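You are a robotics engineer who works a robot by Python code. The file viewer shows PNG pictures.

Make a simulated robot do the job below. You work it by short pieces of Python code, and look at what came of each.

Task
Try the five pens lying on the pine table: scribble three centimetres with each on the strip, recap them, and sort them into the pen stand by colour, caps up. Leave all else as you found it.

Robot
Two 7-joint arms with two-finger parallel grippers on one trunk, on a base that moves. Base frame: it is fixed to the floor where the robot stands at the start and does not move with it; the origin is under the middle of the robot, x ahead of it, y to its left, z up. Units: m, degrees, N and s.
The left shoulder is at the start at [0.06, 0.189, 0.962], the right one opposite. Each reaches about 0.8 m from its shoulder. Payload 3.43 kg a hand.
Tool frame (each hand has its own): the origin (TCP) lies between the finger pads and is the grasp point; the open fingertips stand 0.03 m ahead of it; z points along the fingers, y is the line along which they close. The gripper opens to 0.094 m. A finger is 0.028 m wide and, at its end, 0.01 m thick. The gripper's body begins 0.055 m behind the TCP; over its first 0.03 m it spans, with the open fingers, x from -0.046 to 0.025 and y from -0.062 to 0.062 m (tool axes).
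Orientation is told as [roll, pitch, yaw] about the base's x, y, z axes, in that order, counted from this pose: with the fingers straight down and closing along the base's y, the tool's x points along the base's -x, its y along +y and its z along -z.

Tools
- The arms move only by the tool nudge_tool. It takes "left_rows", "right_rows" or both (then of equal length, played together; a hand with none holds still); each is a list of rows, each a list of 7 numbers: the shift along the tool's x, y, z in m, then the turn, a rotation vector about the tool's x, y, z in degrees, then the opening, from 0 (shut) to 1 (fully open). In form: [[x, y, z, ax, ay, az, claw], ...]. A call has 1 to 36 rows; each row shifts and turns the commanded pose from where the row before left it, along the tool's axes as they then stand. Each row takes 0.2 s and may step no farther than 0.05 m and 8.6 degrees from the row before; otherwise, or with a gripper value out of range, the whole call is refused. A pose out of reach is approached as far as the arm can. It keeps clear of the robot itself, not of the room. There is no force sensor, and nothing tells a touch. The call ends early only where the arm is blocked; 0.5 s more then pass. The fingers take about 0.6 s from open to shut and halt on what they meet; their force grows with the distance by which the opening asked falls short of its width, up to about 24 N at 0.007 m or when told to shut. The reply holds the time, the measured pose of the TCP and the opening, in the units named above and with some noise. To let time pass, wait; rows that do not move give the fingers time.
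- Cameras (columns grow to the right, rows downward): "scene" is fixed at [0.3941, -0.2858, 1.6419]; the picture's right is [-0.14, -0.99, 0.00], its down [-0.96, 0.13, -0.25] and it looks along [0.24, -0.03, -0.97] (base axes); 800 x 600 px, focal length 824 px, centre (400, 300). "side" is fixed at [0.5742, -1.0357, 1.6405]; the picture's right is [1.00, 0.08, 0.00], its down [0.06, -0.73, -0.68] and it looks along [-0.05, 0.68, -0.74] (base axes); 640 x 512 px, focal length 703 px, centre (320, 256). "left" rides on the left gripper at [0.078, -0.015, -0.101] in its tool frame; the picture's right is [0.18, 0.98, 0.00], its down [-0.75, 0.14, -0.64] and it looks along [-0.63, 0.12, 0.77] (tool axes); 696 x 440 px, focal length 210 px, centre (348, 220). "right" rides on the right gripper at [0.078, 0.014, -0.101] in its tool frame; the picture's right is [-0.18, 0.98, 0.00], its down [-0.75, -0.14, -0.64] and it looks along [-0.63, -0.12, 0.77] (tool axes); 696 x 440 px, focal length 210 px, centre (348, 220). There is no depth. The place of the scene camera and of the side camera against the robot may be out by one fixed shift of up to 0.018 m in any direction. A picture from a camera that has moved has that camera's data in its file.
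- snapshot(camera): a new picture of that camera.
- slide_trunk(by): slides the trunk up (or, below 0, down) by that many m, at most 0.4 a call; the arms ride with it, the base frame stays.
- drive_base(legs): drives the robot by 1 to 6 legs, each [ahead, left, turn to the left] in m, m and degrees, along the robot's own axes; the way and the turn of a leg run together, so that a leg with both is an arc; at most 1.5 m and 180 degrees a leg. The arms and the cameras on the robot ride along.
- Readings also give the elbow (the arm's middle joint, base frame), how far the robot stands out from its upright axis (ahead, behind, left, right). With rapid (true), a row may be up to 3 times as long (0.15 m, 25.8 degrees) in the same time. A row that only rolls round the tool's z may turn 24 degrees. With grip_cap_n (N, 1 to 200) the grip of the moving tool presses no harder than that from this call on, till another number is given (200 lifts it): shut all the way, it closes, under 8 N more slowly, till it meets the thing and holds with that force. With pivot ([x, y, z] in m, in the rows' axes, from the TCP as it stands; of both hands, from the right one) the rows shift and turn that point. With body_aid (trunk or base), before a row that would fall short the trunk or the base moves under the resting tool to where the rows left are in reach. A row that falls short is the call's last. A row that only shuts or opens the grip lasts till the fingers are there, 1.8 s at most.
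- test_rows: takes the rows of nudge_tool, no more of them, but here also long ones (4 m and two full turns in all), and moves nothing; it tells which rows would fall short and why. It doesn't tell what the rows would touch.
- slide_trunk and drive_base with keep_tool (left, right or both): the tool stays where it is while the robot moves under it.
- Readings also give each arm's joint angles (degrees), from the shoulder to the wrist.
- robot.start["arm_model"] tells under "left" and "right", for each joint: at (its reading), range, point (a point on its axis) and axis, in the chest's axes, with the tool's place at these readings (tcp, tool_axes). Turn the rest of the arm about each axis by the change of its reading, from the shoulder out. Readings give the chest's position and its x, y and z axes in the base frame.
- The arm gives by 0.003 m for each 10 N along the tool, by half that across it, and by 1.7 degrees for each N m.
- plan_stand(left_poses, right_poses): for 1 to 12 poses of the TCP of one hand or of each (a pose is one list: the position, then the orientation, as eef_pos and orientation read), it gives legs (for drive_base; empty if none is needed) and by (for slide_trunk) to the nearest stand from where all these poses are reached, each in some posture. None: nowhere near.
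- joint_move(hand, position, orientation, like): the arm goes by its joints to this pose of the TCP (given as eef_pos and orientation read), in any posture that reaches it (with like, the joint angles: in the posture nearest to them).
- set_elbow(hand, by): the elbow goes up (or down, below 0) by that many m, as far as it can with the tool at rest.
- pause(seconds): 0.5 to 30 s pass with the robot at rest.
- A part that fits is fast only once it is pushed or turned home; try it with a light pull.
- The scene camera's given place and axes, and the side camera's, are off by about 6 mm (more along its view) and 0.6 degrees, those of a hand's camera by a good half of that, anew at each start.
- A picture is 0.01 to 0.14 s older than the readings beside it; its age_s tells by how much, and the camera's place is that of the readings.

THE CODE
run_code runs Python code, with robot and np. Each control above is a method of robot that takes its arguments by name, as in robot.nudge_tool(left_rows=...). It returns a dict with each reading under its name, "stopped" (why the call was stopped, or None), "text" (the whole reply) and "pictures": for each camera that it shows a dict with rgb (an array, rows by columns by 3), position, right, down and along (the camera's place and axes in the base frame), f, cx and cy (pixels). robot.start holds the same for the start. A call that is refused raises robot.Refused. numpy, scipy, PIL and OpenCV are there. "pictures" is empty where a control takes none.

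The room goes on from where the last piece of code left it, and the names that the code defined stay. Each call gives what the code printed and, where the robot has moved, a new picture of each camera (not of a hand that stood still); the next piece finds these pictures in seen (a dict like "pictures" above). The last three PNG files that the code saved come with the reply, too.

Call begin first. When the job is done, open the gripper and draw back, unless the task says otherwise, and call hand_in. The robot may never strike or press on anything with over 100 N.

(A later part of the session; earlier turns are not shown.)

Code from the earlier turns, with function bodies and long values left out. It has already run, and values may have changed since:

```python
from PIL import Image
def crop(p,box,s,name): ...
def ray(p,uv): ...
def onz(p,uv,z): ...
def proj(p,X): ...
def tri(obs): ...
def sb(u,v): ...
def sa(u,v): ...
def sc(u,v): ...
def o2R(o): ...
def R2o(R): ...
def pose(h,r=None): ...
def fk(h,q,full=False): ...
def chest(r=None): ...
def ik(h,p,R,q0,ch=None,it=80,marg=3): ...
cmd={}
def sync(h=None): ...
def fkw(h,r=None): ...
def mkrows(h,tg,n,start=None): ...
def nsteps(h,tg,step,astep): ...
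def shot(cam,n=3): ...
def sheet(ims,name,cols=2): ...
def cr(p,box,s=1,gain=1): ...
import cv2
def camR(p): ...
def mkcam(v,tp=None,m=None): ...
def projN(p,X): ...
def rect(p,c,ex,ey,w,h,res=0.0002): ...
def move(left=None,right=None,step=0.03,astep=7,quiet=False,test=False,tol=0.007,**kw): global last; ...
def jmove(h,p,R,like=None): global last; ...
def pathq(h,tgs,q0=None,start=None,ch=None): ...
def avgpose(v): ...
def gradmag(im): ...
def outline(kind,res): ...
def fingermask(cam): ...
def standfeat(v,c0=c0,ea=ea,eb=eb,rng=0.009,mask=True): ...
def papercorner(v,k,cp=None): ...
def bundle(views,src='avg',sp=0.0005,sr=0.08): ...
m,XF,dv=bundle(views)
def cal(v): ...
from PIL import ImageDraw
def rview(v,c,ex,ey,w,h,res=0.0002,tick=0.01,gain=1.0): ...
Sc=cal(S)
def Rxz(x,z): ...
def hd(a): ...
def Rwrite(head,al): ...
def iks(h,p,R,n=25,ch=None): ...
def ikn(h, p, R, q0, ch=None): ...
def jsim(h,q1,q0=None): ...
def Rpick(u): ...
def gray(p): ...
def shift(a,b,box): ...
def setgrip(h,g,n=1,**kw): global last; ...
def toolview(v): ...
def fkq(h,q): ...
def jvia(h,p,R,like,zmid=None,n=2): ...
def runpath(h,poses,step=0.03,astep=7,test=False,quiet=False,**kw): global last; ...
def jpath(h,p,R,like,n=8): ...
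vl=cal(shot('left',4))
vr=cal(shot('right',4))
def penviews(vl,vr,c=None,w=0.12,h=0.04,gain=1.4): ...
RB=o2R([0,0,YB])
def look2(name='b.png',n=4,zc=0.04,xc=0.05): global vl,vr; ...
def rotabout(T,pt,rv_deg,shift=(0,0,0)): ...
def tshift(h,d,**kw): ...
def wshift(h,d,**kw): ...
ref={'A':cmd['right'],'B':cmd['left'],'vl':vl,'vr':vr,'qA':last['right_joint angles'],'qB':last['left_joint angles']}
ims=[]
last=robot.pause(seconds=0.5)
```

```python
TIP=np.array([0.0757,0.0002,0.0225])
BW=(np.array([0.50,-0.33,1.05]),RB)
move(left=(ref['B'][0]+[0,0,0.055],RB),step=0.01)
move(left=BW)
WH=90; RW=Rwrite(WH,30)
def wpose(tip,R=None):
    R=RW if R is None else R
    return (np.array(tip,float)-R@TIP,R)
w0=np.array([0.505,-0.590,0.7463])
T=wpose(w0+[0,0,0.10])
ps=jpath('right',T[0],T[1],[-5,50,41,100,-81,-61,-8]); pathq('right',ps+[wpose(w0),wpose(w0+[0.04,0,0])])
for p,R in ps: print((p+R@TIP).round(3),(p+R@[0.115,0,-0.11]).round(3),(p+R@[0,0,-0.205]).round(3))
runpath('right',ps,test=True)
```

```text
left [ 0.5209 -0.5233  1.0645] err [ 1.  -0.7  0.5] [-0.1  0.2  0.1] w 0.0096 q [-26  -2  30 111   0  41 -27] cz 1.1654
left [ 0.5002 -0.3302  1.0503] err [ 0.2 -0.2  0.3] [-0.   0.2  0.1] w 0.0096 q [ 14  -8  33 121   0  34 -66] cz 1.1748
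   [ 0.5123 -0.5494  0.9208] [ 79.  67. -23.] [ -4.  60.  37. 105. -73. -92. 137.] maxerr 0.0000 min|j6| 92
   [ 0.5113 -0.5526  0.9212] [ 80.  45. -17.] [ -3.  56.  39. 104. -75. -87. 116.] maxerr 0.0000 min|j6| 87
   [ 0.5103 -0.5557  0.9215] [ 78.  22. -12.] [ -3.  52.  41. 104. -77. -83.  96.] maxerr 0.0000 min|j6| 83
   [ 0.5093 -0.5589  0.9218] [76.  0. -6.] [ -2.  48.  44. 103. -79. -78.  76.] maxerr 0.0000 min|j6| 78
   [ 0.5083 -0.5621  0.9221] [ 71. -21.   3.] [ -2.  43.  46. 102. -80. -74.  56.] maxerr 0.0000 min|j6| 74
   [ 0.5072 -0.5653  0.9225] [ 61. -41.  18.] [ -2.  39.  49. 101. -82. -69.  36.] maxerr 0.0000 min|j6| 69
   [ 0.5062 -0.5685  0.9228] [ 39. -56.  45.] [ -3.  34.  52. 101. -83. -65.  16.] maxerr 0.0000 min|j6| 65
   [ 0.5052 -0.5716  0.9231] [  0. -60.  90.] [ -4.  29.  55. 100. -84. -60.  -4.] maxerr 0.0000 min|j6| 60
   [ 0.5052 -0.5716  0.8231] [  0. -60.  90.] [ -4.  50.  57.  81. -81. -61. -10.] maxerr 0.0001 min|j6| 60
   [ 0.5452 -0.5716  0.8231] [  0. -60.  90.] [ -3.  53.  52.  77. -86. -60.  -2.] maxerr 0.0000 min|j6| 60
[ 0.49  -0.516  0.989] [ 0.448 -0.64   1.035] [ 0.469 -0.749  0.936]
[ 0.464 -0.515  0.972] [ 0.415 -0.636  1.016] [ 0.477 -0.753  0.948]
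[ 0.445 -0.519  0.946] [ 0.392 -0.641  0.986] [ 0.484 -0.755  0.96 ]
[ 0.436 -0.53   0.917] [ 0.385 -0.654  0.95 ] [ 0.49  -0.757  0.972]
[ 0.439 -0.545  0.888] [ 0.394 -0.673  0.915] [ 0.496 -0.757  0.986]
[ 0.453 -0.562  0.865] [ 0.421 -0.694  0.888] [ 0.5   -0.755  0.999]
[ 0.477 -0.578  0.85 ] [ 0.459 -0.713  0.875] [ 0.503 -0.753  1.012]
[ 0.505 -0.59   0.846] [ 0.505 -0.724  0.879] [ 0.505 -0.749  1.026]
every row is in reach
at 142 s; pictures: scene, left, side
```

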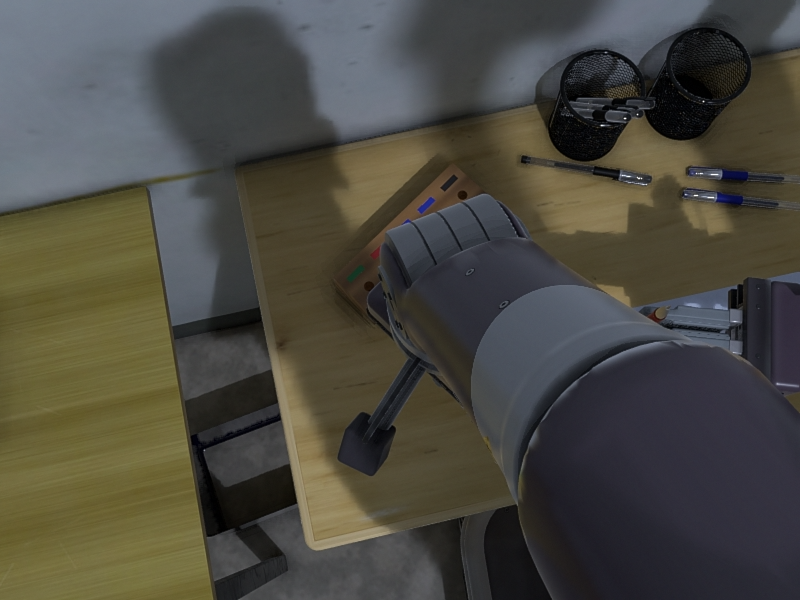

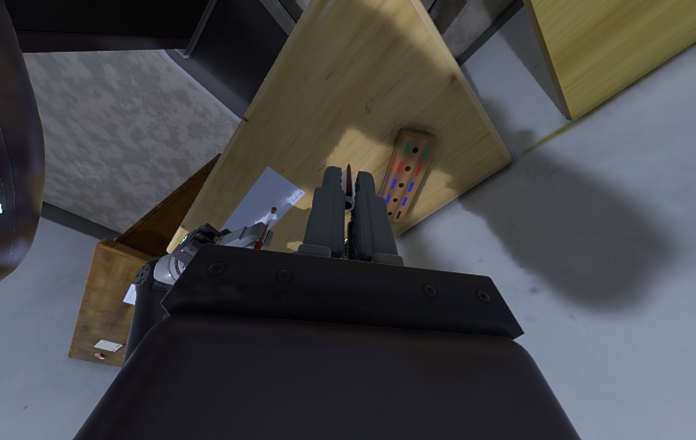

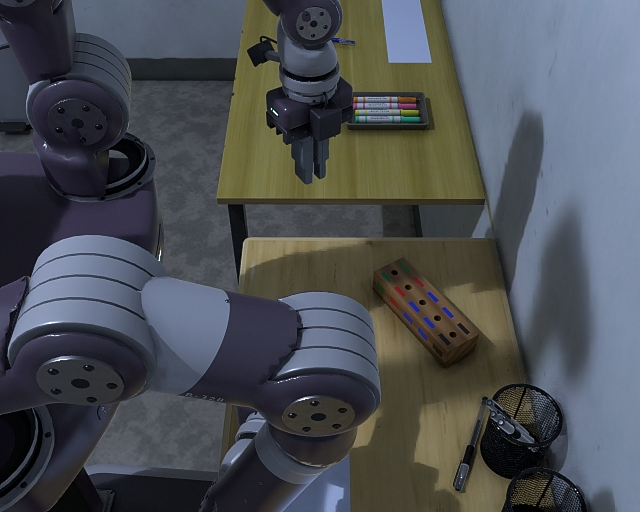

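```python
def bulge(ps,d): 
    n=len(ps); return [(p+np.array(d)*np.sin(np.pi*(i+1)/n),R) for i,(p,R) in enumerate(ps)]
runpath('right',bulge(ps,[0.03,0,0]))
move(right=wpose(w0+[0,0,0.02]),step=0.02)
move(right=wpose(w0+[0,0,0.006]),step=0.005); last=robot.pause(seconds=0.5)
v=shot('right',3)
sheet([cr(v,(250,0,400,110),6,1.2),rview(cal(v),w0+[0.015,0,0],[1,0,0],[0,-1,0],0.09,0.066,0.0001)],'a.png',1)
```

```text
right [ 0.5057 -0.5705  0.9237] err [0.5 1.1 0.6] [-0.   0.   0.3] w 0.0081 q [ -4  29  54 100 -84 -60  -4] cz 1.1748
right [ 0.5043 -0.5717  0.844 ] err [-0.9 -0.1  0.9] [ 0.   0.2 -0.1] w 0.0081 q [ -4  44  56  88 -81 -61  -9] cz 1.1672
right [ 0.505  -0.571   0.8298] err [-0.2  0.6  0.7] [0.  0.2 0. ] w 0.0081 q [ -4  47  57  85 -81 -61 -10] cz 1.1672
at 152 s; pictures: scene, right, side, a.png
```

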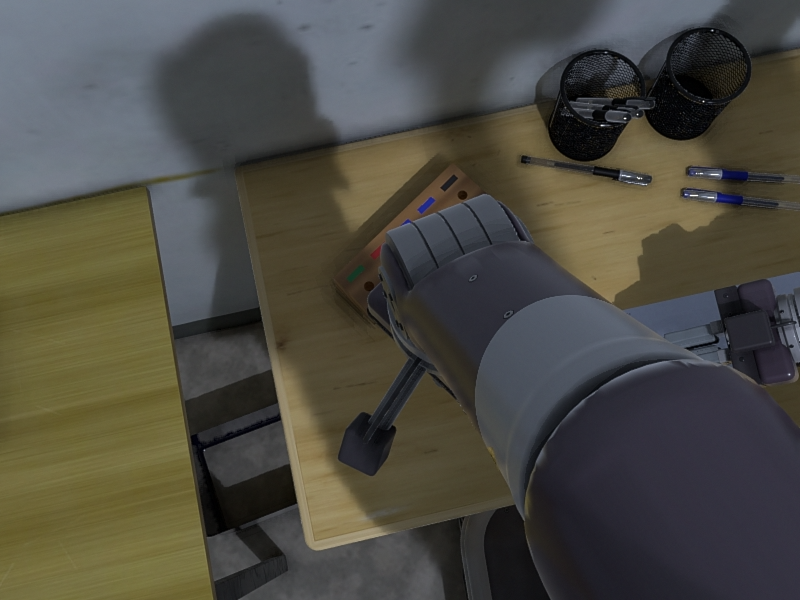

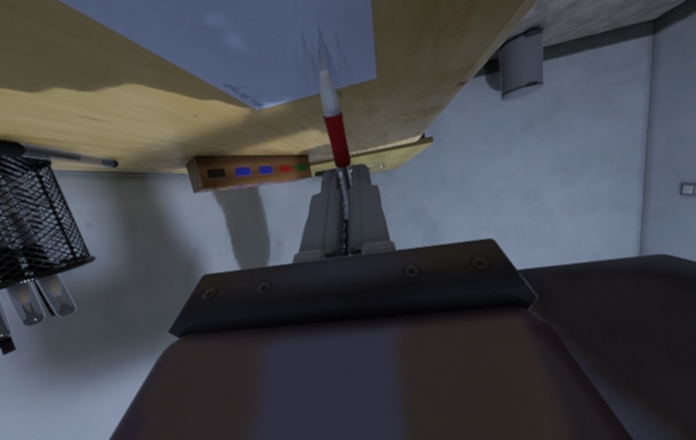

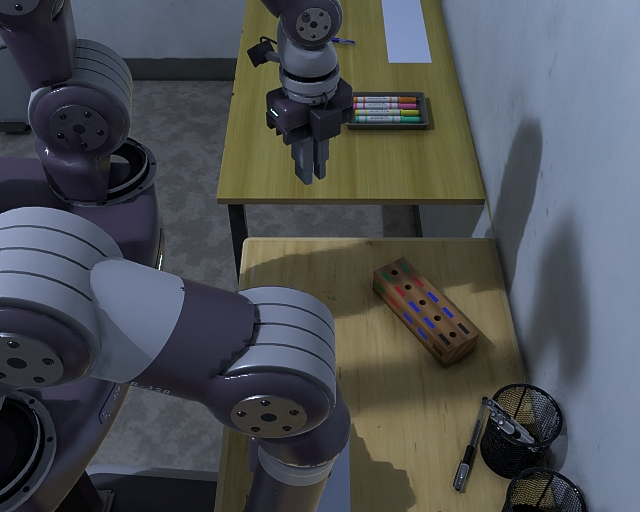

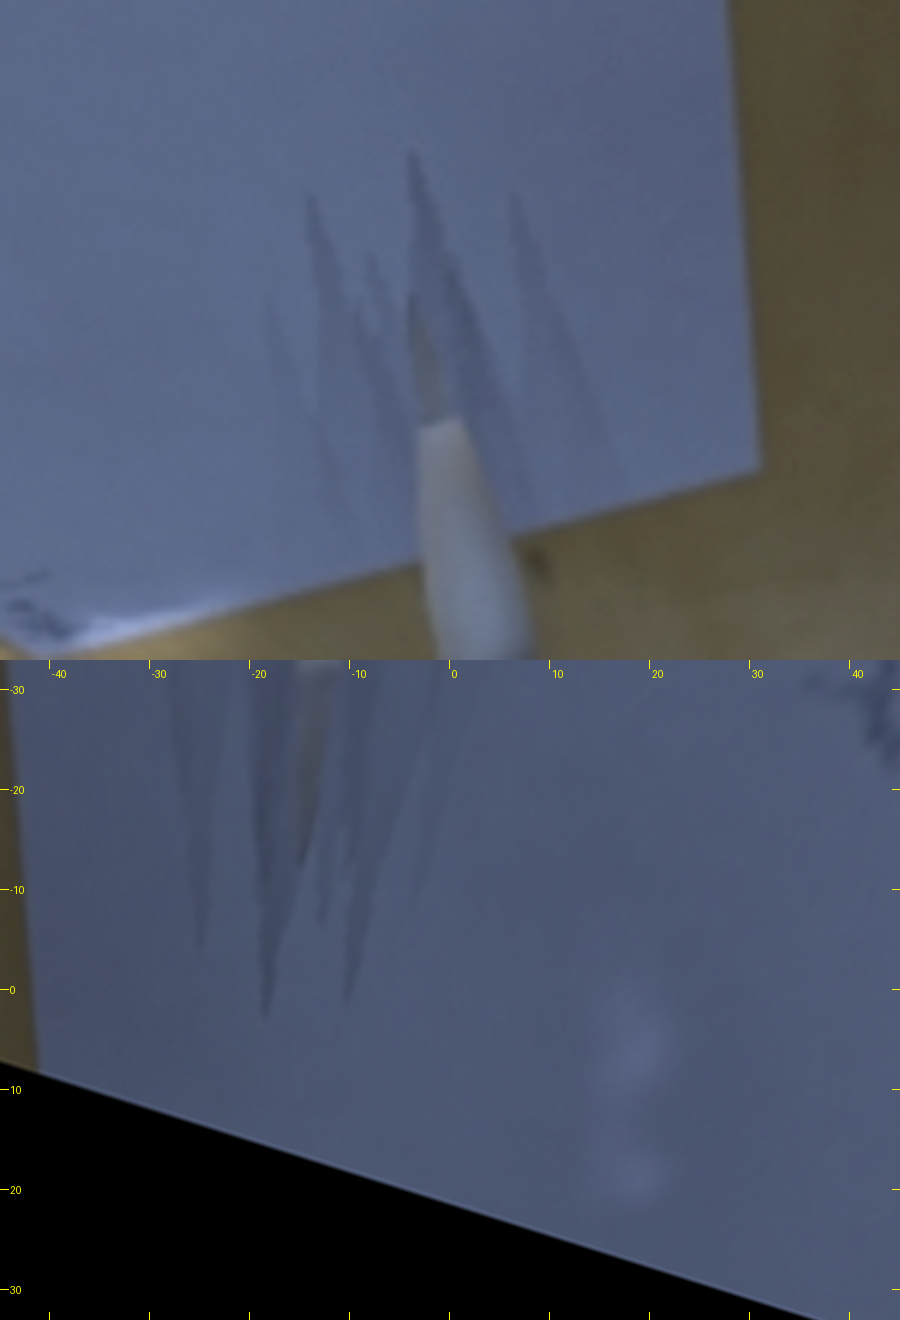

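```python
def tipcrop(v,lab='',box=(295,25,345,75),s=7):
    a=v['rgb'][box[1]:box[3],box[0]:box[2]].astype(float); m=np.median(a,axis=(0,1))
    im=Image.fromarray(np.clip((a/m-1)*330+170,0,255).astype(np.uint8)).resize(((box[2]-box[0])*s,(box[3]-box[1])*s),Image.BICUBIC)
    ImageDraw.Draw(im).text((4,4),lab,fill=(255,0,0)); return im
ims=[tipcrop(v,'6')]
for h in [0.003,0.002,0.001,0.0005]:
    move(right=wpose(w0+[0,0,h]),quiet=True); last=robot.pause(seconds=0.5); v=shot('right',3); ims.append(tipcrop(v,str(h)))
    print(h,((pose('right')[0]-cmd['right'][0])*1000).round(1),((fkw('right')[0]-cmd['right'][0])*1000).round(1))
sheet(ims,'a.png',3)
```

```text
0.003 [-1.6  0.2  1. ] [-0.9  0.6  1.5]
0.002 [-1.6  0.3  0.6] [-1.  -0.2  1.7]
0.001 [-0.5  1.2  1.5] [0.1 0.8 2.5]
0.0005 [0.7 2.5 1.1] [0.1 1.2 2. ]
at 156 s; pictures: scene, right, side, a.png
```

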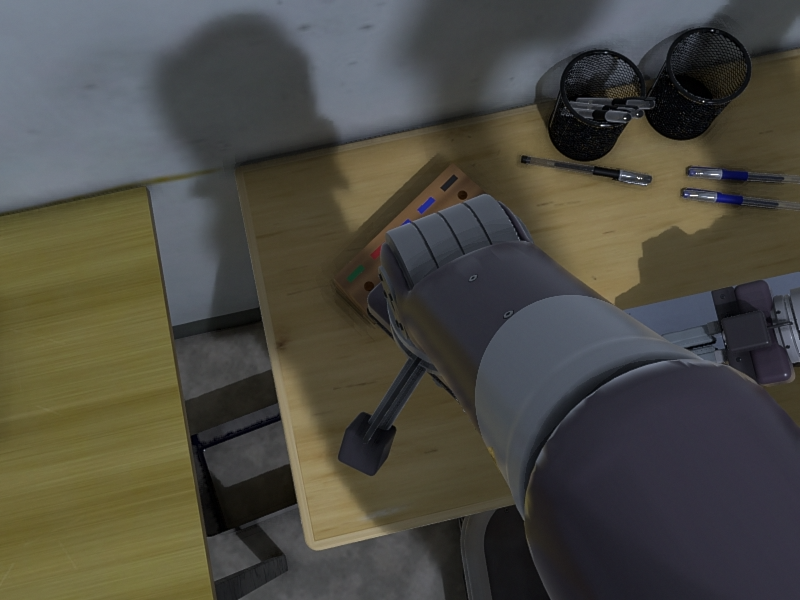

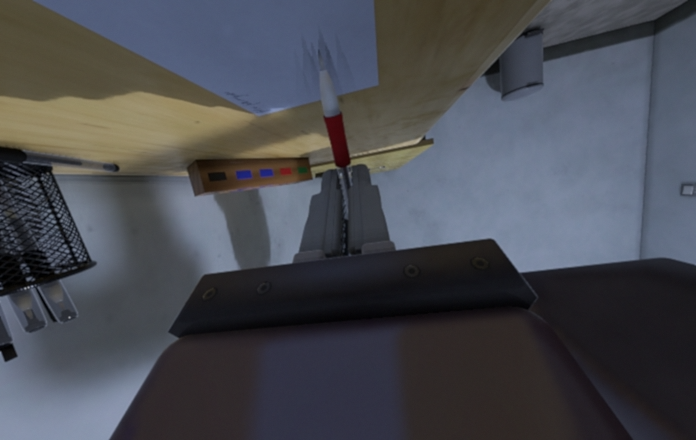

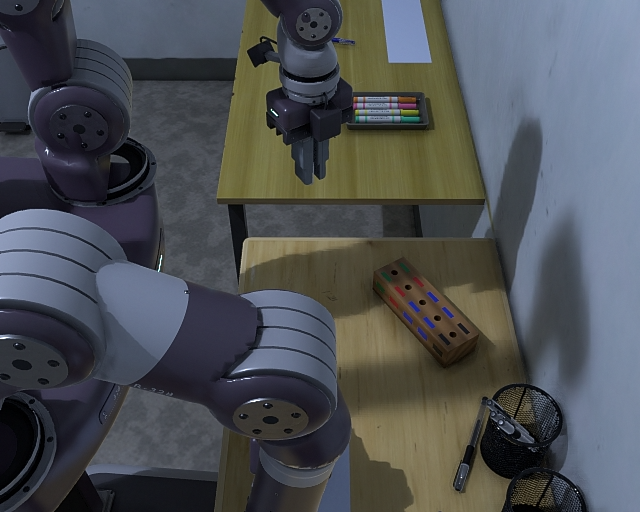

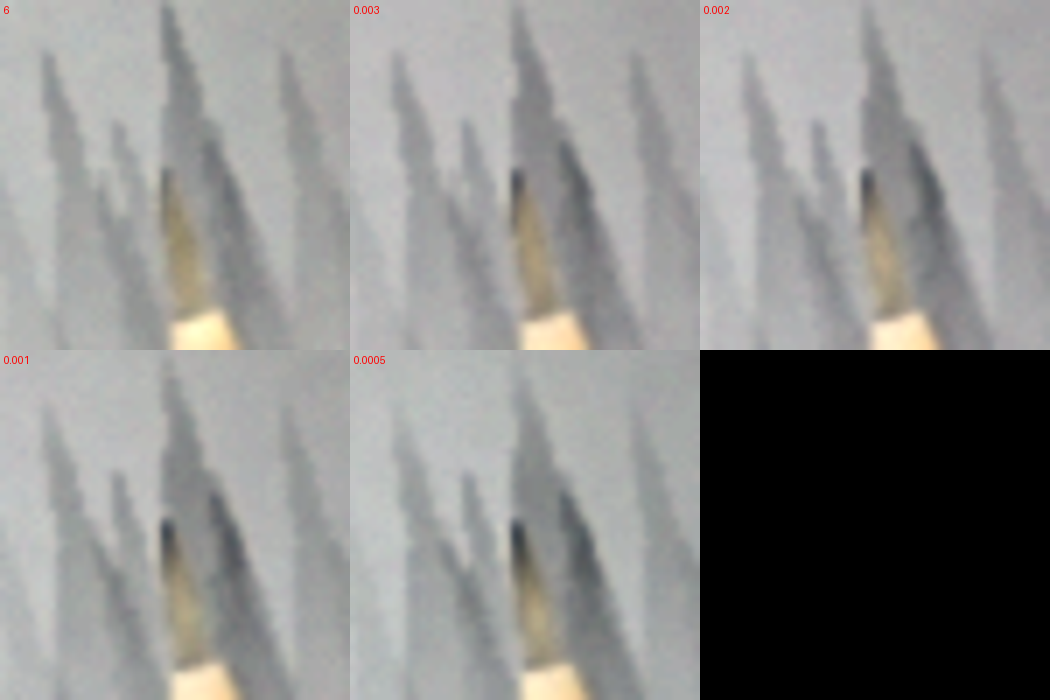

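```python
ims=[];base_v=v; cur=w0+[0,0,0.0005]
def wstep(dx,dz,lab=None):
    global cur,last,v
    cur=cur+[dx,0,dz]; move(right=wpose(cur),quiet=True); last=robot.pause(seconds=0.5); v=shot('right',3)
    ims.append(tipcrop(v,'x%.1f z%.1f'%((cur[0]-w0[0])*1000,(cur[2]-w0[2])*1000),box=(305,25,355,65)))
    print(((cur-w0)*1000).round(1),((pose('right')[0]-cmd['right'][0])*1000).round(1),((fkw('right')[0]-cmd['right'][0])*1000).round(1),'corner',shift(base_v,v,(360,70,395,100)).round(2),'stand',shift(base_v,v,(185,150,300,200)).round(2),'pen',shift(base_v,v,(322,112,348,160)).round(2))
for i in range(5): wstep(0.0015,-0.0003)
sheet(ims,'a.png',3)
```

```text
[1.5 0.  0.2] [-1.4  0.1  1.2] [-0.6 -0.   2. ] corner [1.76 0.71] stand [1.27 0.09] pen [0.02 0.08]
[ 3.   0.  -0.1] [-1.1  0.4  0.4] [-0.   0.1  1.2] corner [4.81 1.2 ] stand [2.41 0.4 ] pen [0.04 0.11]
[ 4.5  0.  -0.4] [-1.2 -0.2  1.4] [-0.3 -0.3  2.2] corner [6.84 0.31] stand [3.23 0.02] pen [0.05 0.02]
[ 6.   0.  -0.7] [-0.3 -0.3  0.3] [0.  0.5 1.2] corner [9.54 1.49] stand [4.12 0.71] pen [0.08 0.24]
[ 7.5  0.  -1. ] [-0.9 -1.3  0.9] [ 0.6 -0.5  1.7] corner [12.16  1.21] stand [5.58 0.44] pen [0.08 0.11]
at 161 s; pictures: scene, right, side, a.png
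```

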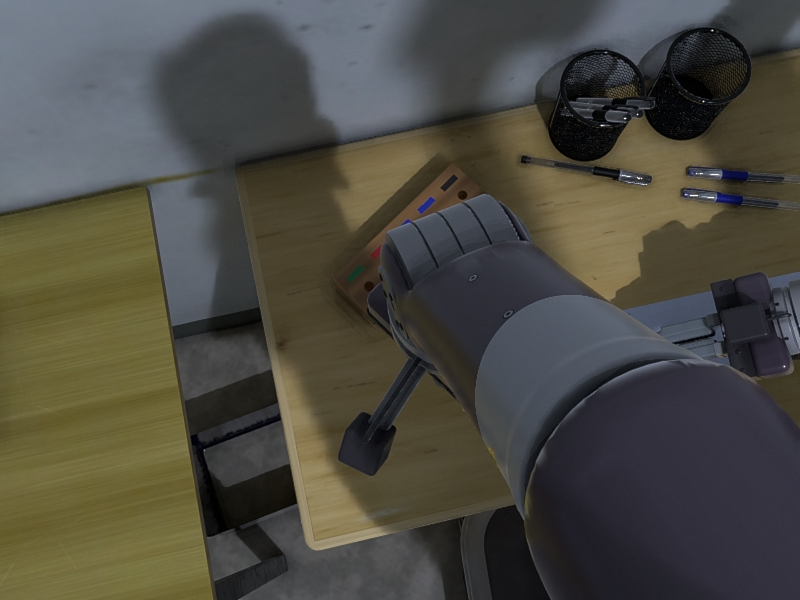

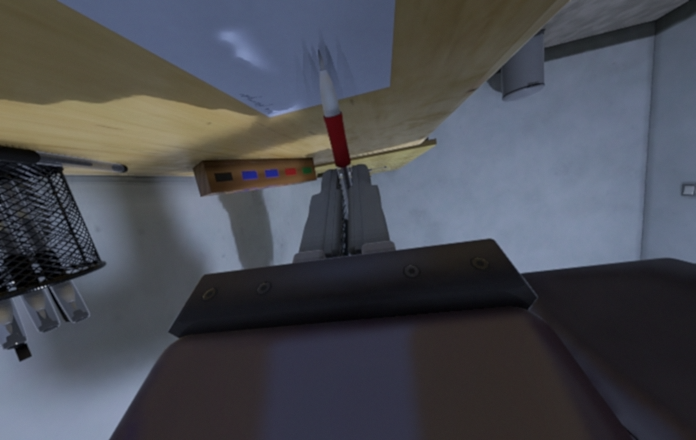

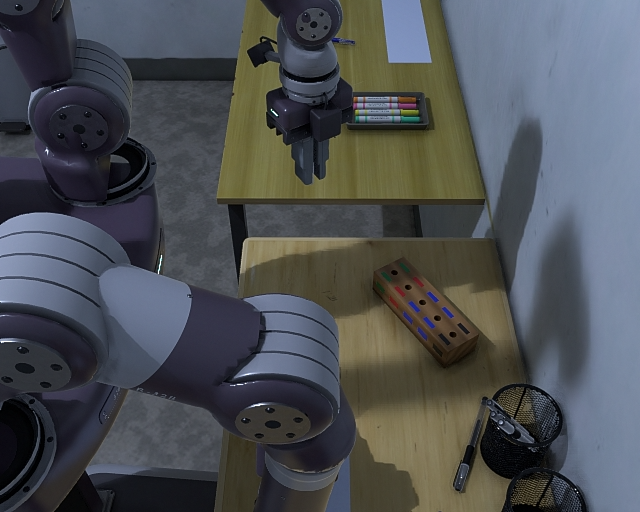

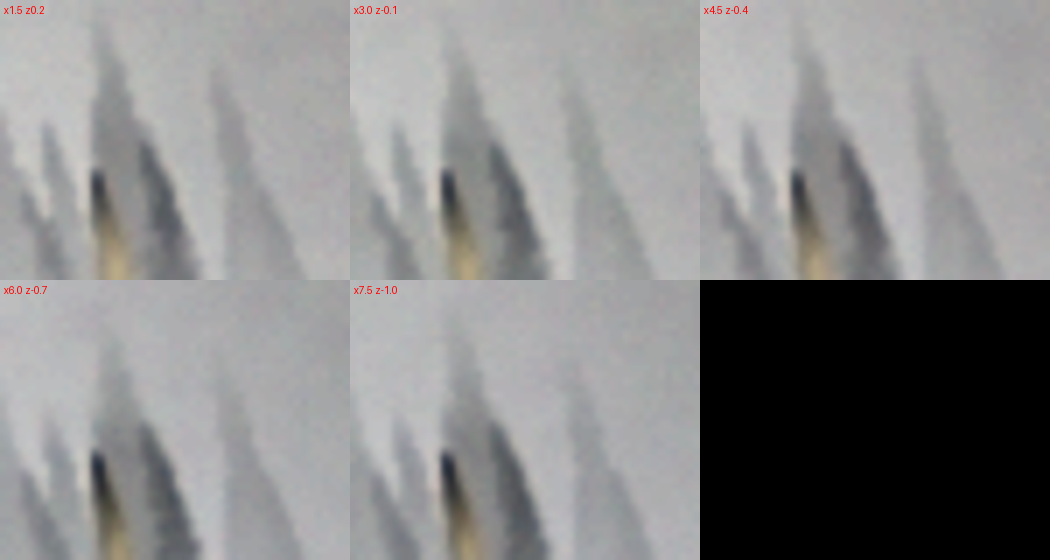

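```python
ims=ims[-1:]
for i in range(3): wstep(0.0015,-0.0003)
sheet(ims,'a.png',4)
```

```text
[ 9.   0.  -1.3] [-0.6 -0.1  0.2] [-0.3 -0.3  1.4] corner [13.79  1.65] stand [6.11 0.73] pen [0.08 0.21]
[10.5  0.  -1.6] [-1.2 -1.8  1.3] [-0.  -1.2  1.9] corner [16.38  1.27] stand [7.58 0.42] pen [0.07 0.18]
[12.   0.  -1.9] [-0.4 -2.7  1.3] [ 0.8 -1.1  2.3] corner [18.57  0.71] stand [8.37 0.43] pen [0.09 0.18]
at 164 s; pictures: scene, right, side, a.png
```

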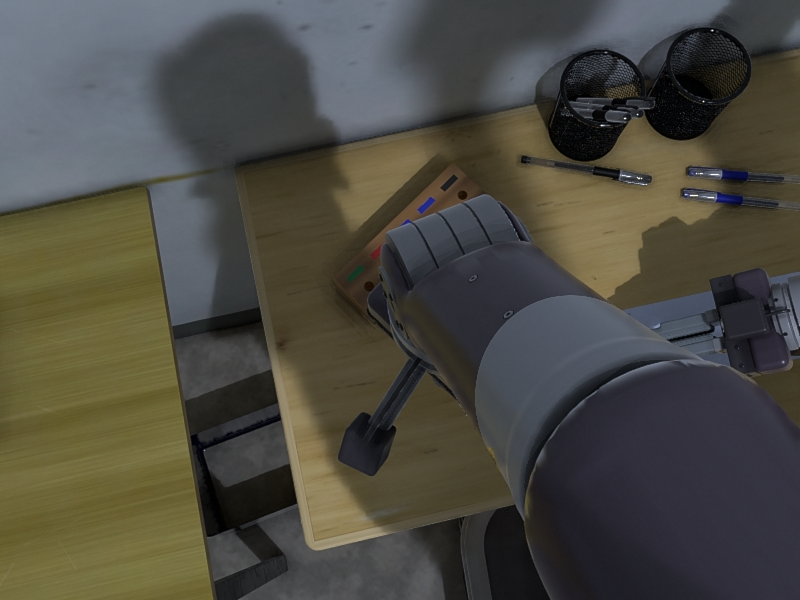

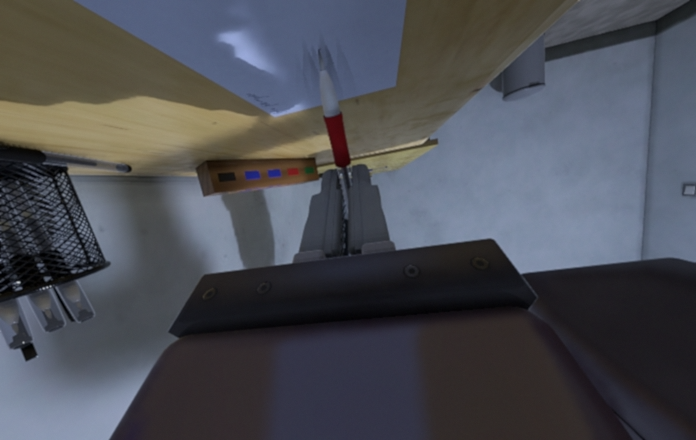

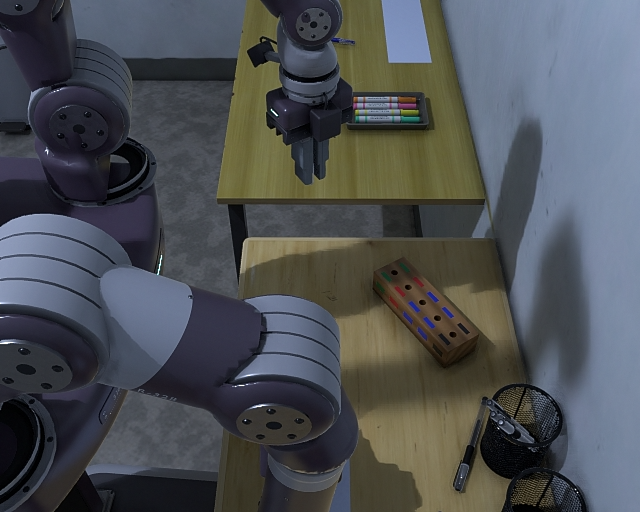

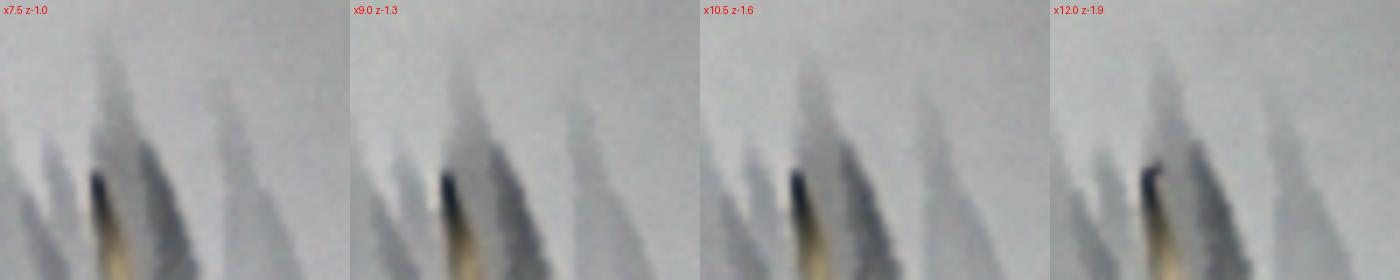

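```python
ims=[]
wstep(0.002,-0.0005)
for i in range(5): wstep(0.002,0)
sheet(ims,'a.png',3)
```

```text
[14.   0.  -2.4] [-1.5 -1.4  1.1] [-1.2  0.9  3. ] corner [19.75  0.54] stand [8.99 1.01] pen [0.19 0.17]
[16.   0.  -2.4] [-2.3  0.5  1. ] [-1.9  0.4  2.8] corner [1.41 5.48] stand [9.68 0.87] pen [0.22 0.19]
[18.   0.  -2.4] [-2.1 -0.7  1.2] [-1.8  0.6  2.9] corner [-0.79  6.29] stand [11.15  0.57] pen [0.19 0.14]
[20.   0.  -2.4] [-0.1 -0.3  0.6] [-0.7  0.6  1.3] corner [3.11 4.78] stand [12.23 -0.39] pen [0.02 0.01]
[22.   0.  -2.4] [-1.3 -0.4  2.1] [-2.7  0.3  2.7] corner [2.91 5.33] stand [13.39  0.11] pen [0.01 0.1 ]
[24.   0.  -2.4] [-1.4  0.6 -0.1] [-2.9  0.6  2.7] corner [-1.53  5.93] stand [14.75 -0.16] pen [-0.05  0.11]
at 170 s; pictures: scene, right, side, a.png
```

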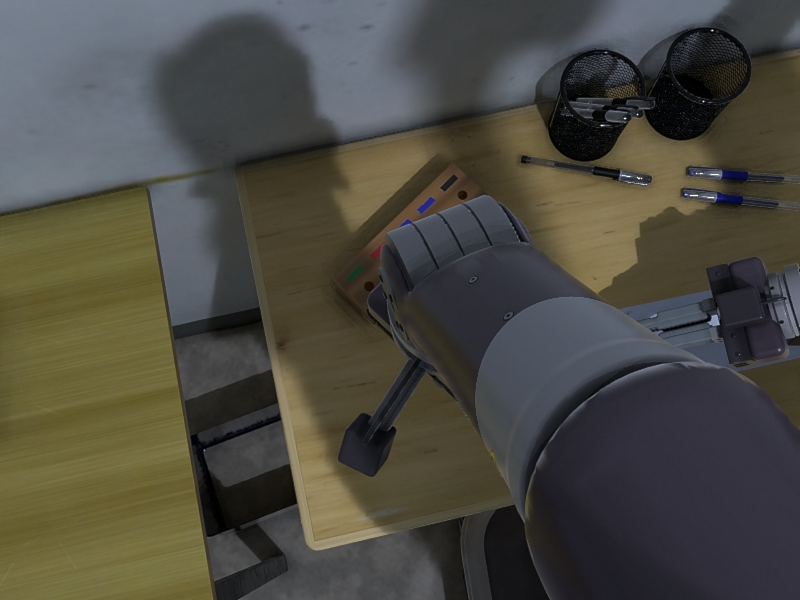

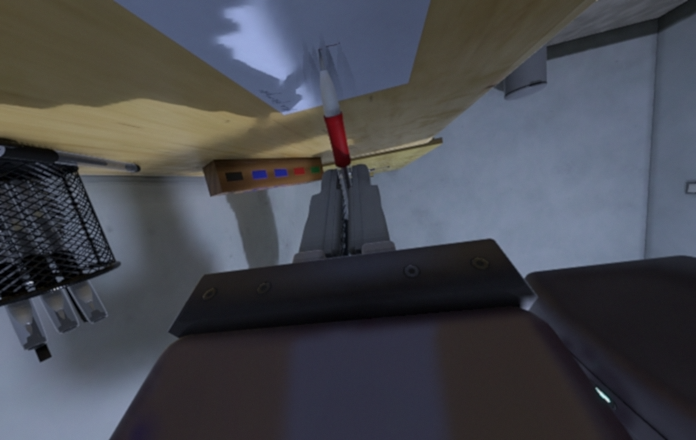

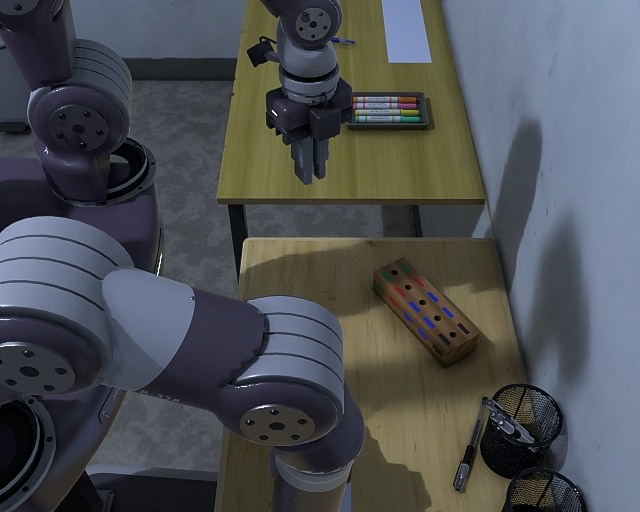

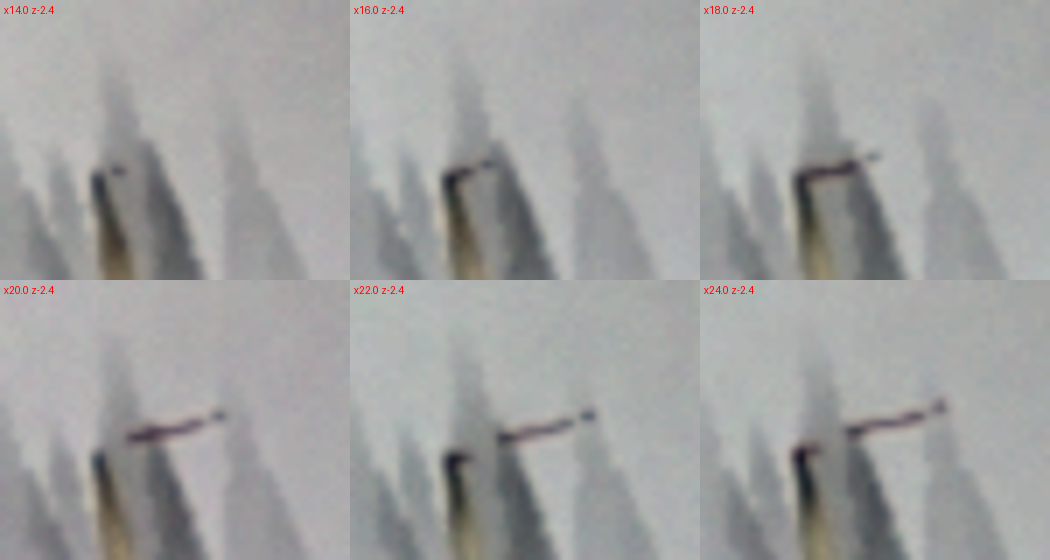

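```python
def wdraw(d,step=0.0015):
    global cur,last,v
    cur=cur+np.array(d); move(right=wpose(cur),step=step,quiet=True); last=robot.pause(seconds=0.5); v=shot('right',3)
    ims.append(tipcrop(v,'x%.1f z%.1f'%((cur[0]-w0[0])*1000,(cur[2]-w0[2])*1000),box=(300,15,420,70),s=6))
    print(((cur-w0)*1000).round(1),((pose('right')[0]-cmd['right'][0])*1000).round(1),((fkw('right')[0]-cmd['right'][0])*1000).round(1),'pen',shift(base_v,v,(322,112,348,160)).round(2),last['right_grip_width'])
ims=[]
wdraw([0.001,0,-0.0008]); wdraw([0.012,0,0])
sheet(ims,'a.png',2)
```

```text
[25.   0.  -3.2] [-2.2 -1.1  2.1] [-4.3  0.1  3.1] pen [0.12 0.26] 0.0081
[37.   0.  -3.2] [-0.5 -0.7  1.4] [-3.1 -0.   3.3] pen [-0.39 -0.41] 0.0081
at 174 s; pictures: scene, right, side, a.png
```

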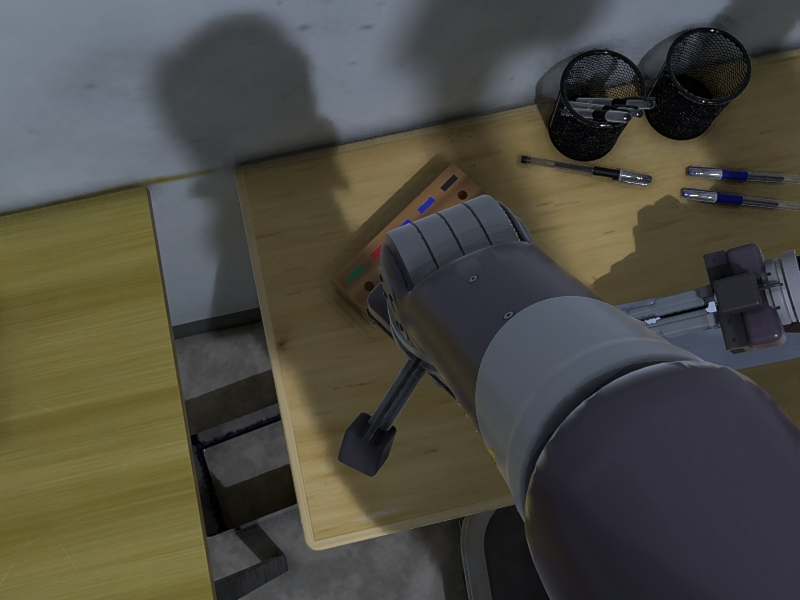

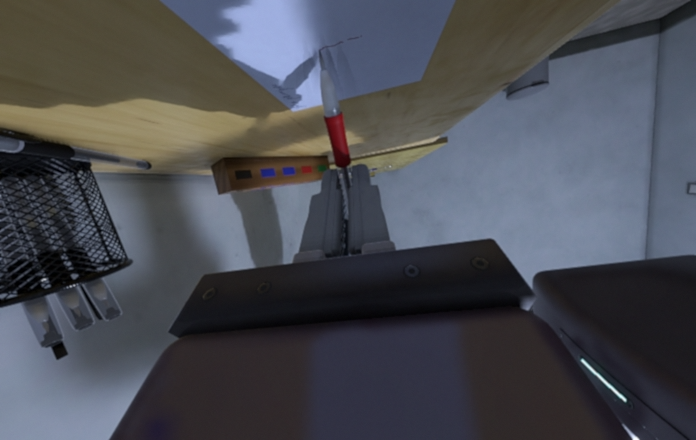

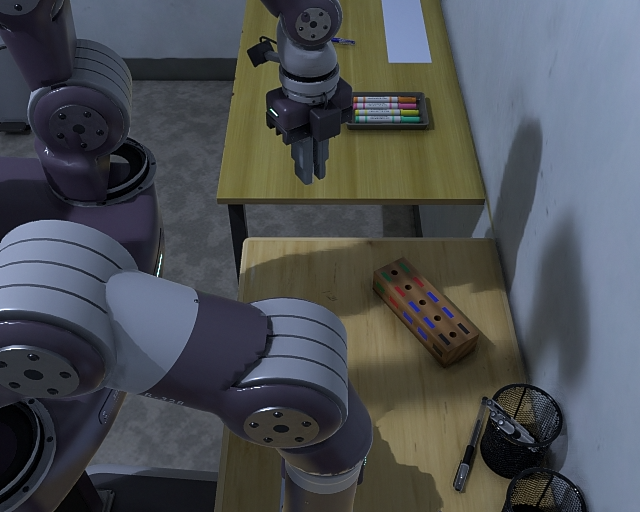

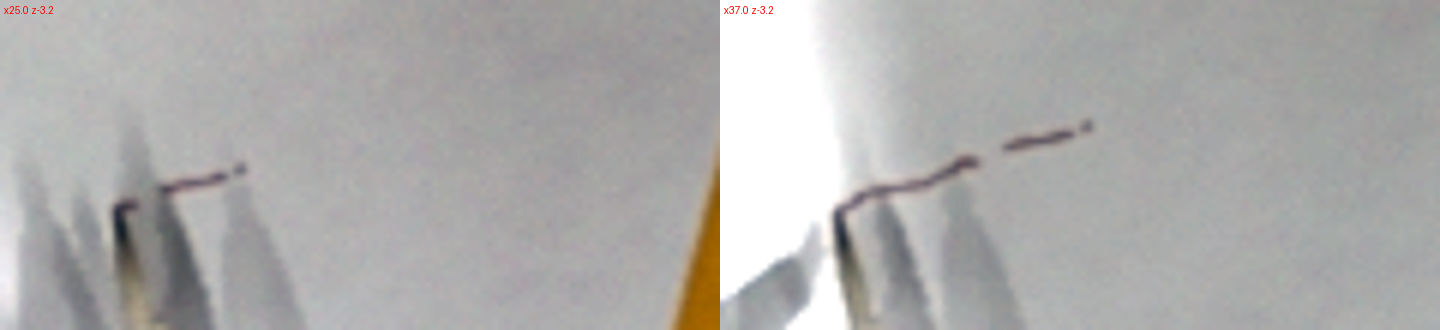

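```python
wdraw([0.019,0,0]); 
move(right=wpose(cur+[0,0,0.008]),step=0.004)
move(right=wpose([0.535,-0.555,0.79]),step=0.02); last=robot.pause(seconds=0.5); v=shot('right',4)
ims.append(rview(cal(v),[0.535,-0.59,0.7461],[1,0,0],[0,-1,0],0.072,0.033,0.0001,tick=0.005,gain=1.4))
sheet(ims[-2:]+[rview(toolview(x),[0.05,0,0.0235],[1,0,0],[0,-1,0],0.072,0.033,0.0001,gain=1.3) for x in (ref['vr_up'],v)],'a.png',2)
```

```text
[56.   0.  -3.2] [-1.9  0.6  2.1] [-3.2  0.4  2.7] pen [-0.62  0.17] 0.0081
right [ 0.5612 -0.5726  0.828 ] err [ 0.  -1.   0.1] [-0.1  0.2  0. ] w 0.0081 q [ -3  52  49  79 -87 -60   1] cz 1.1676
right [ 0.5338 -0.5395  0.8656] err [-1.4 -2.9 -1.2] [0.  0.3 0. ] w 0.0081 q [-10  42  52  88 -79 -60  -1] cz 1.1663
at 179 s; pictures: scene, right, side, a.png
```

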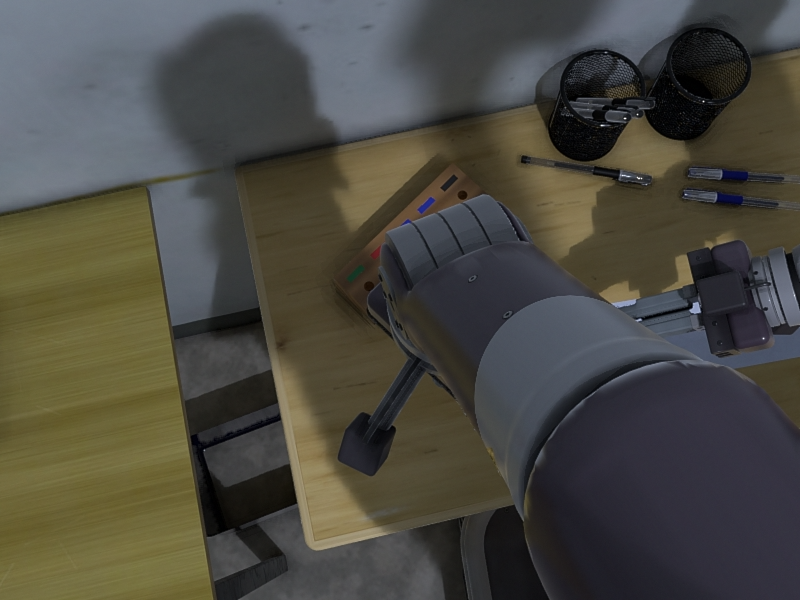

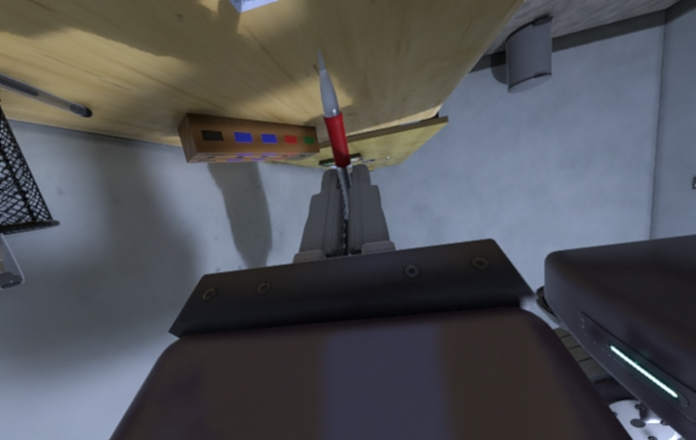

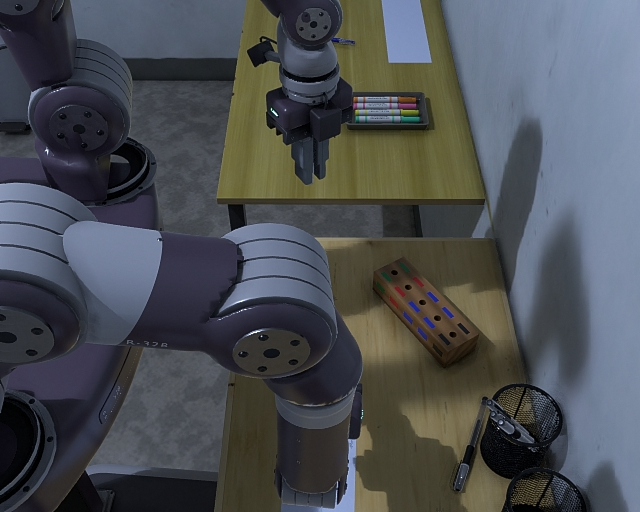

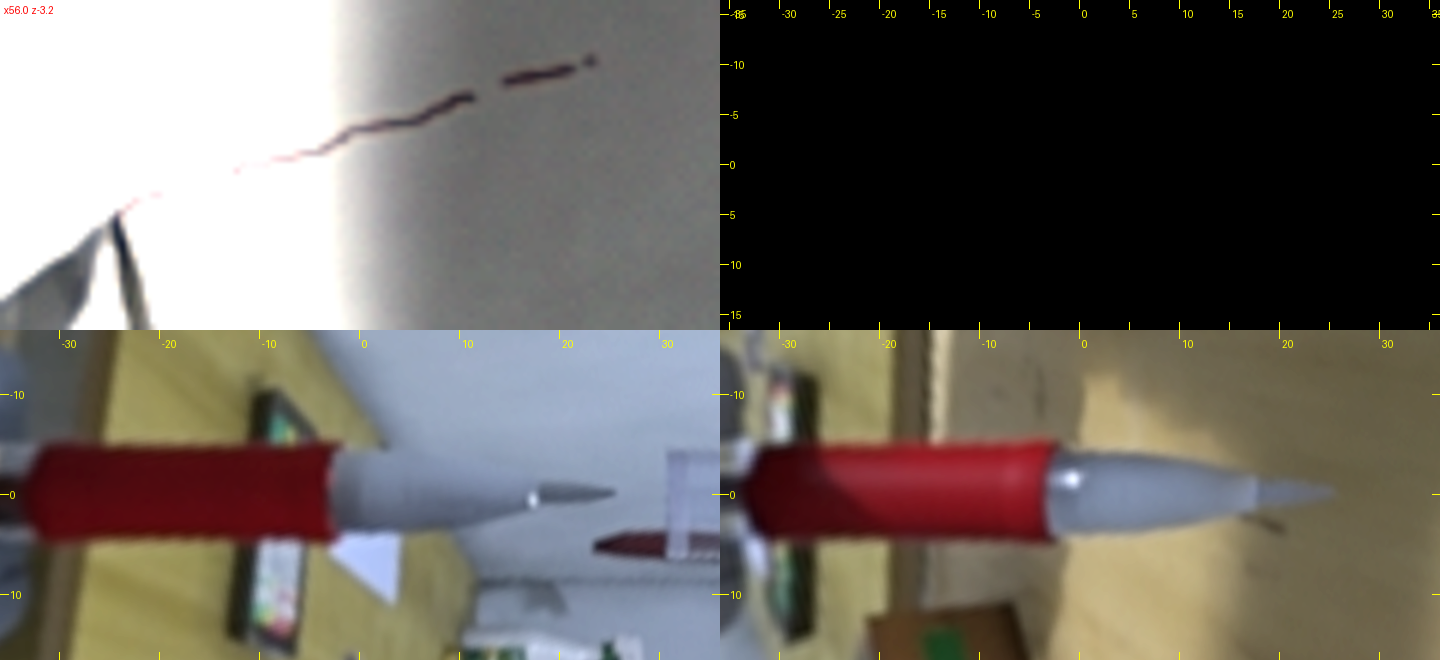

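```python
move(right=wpose([0.57,-0.635,0.765]),step=0.02); last=robot.pause(seconds=0.5); v=shot('right',4)
def inkview(v,c,w=0.09,h=0.04,res=0.0001):
    im=rview(cal(v),c,[1,0,0],[0,-1,0],w,h,res,tick=0.005); a=np.array(im).astype(float)
    bg=cv2.medianBlur(np.array(im),41).astype(float)+1
    o=np.clip((a/bg-1)*500+220,0,255); t=(a[...,0]>250)&(a[...,2]<5); o[t]=(0,0,0)
    return Image.fromarray(o.astype(np.uint8))
sheet([inkview(v,[0.535,-0.59,0.7461]),rview(cal(v),[0.535,-0.59,0.7461],[1,0,0],[0,-1,0],0.09,0.04,0.0001,tick=0.005,gain=1.2)],'a.png',1)
```

```text
right [ 0.5706 -0.6185  0.8424] err [ 0.4 -1.9  0.6] [ 0.   0.2 -0.1] w 0.0081 q [  5  50  47  80 -96 -60   3] cz 1.1663
at 181 s; pictures: scene, right, side, a.png
```

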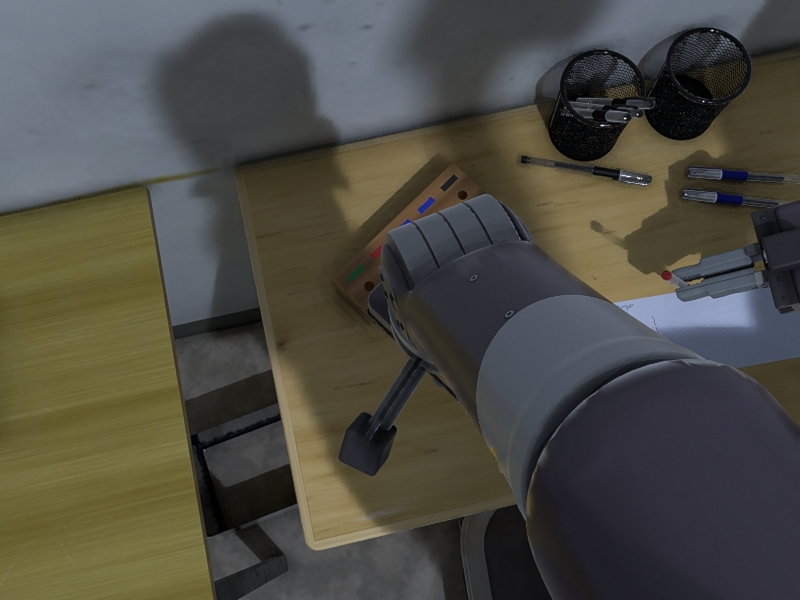

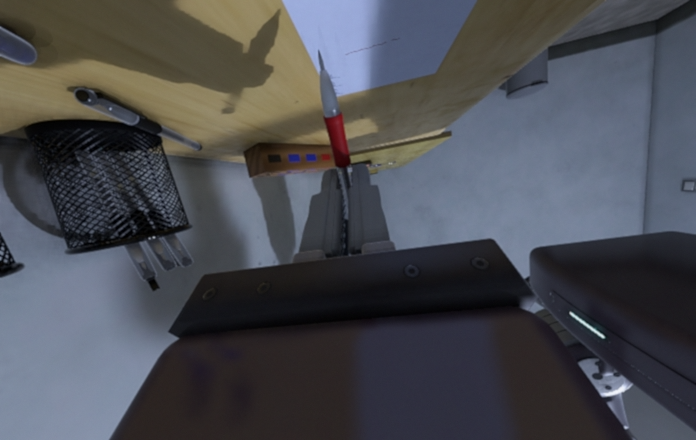

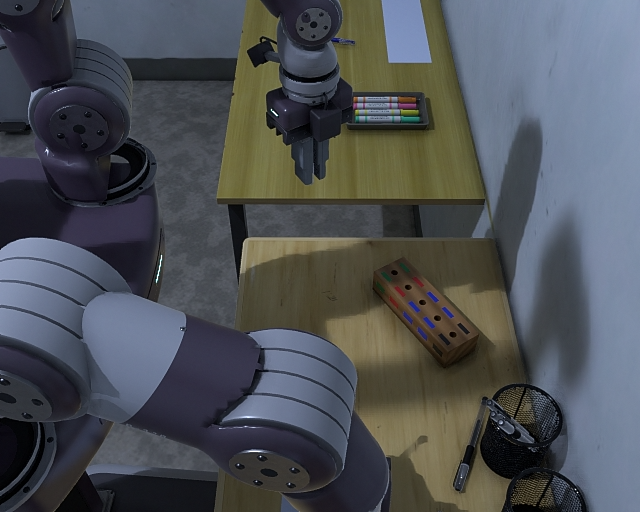

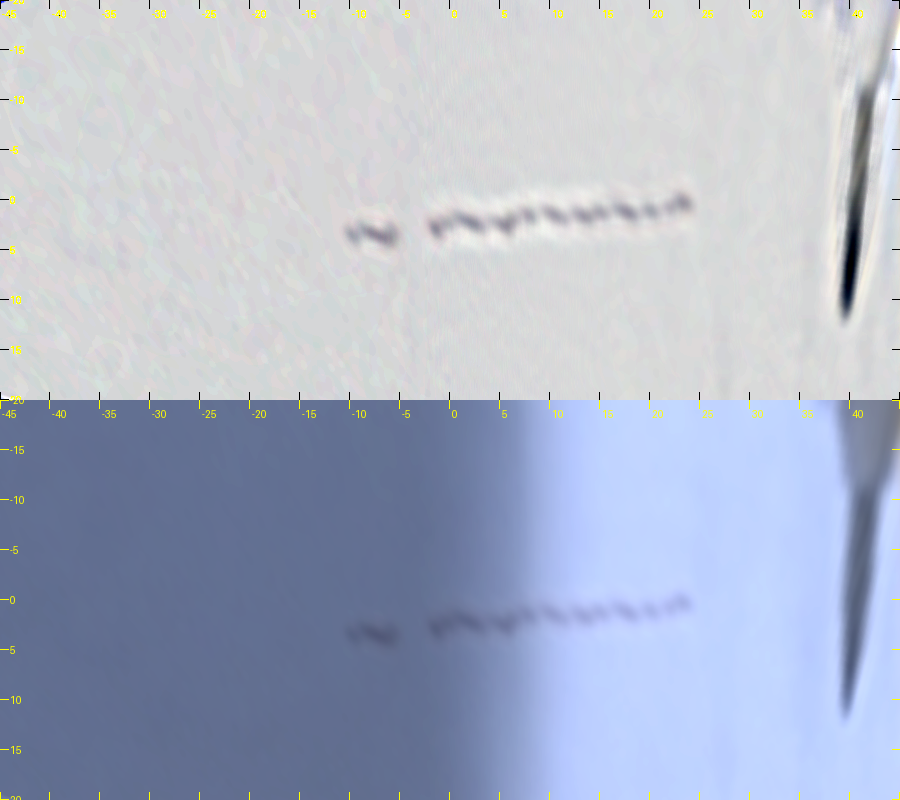

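```python
vc=cal(v)
for k in ['p0','p1']:
    uv=papercorner(vc,k,XF[k]); print(k,None if uv is None else onz(vc,uv,0.7461),XF[k])
s1=cal(shot('scene',4))
sheet([rview(x,[0.54,-0.68,0.7461],[0,-1,0],[-1,0,0],0.36,0.16,0.0004,tick=0.02) for x in (Sc,s1,vc)],'a.png',1)
```

```text
p0 None [ 0.5682 -0.5222  0.746 ]
p1 [ 0.4843 -0.5319  0.7461] [ 0.473  -0.53    0.7462]
at 181 s; pictures: a.png
```

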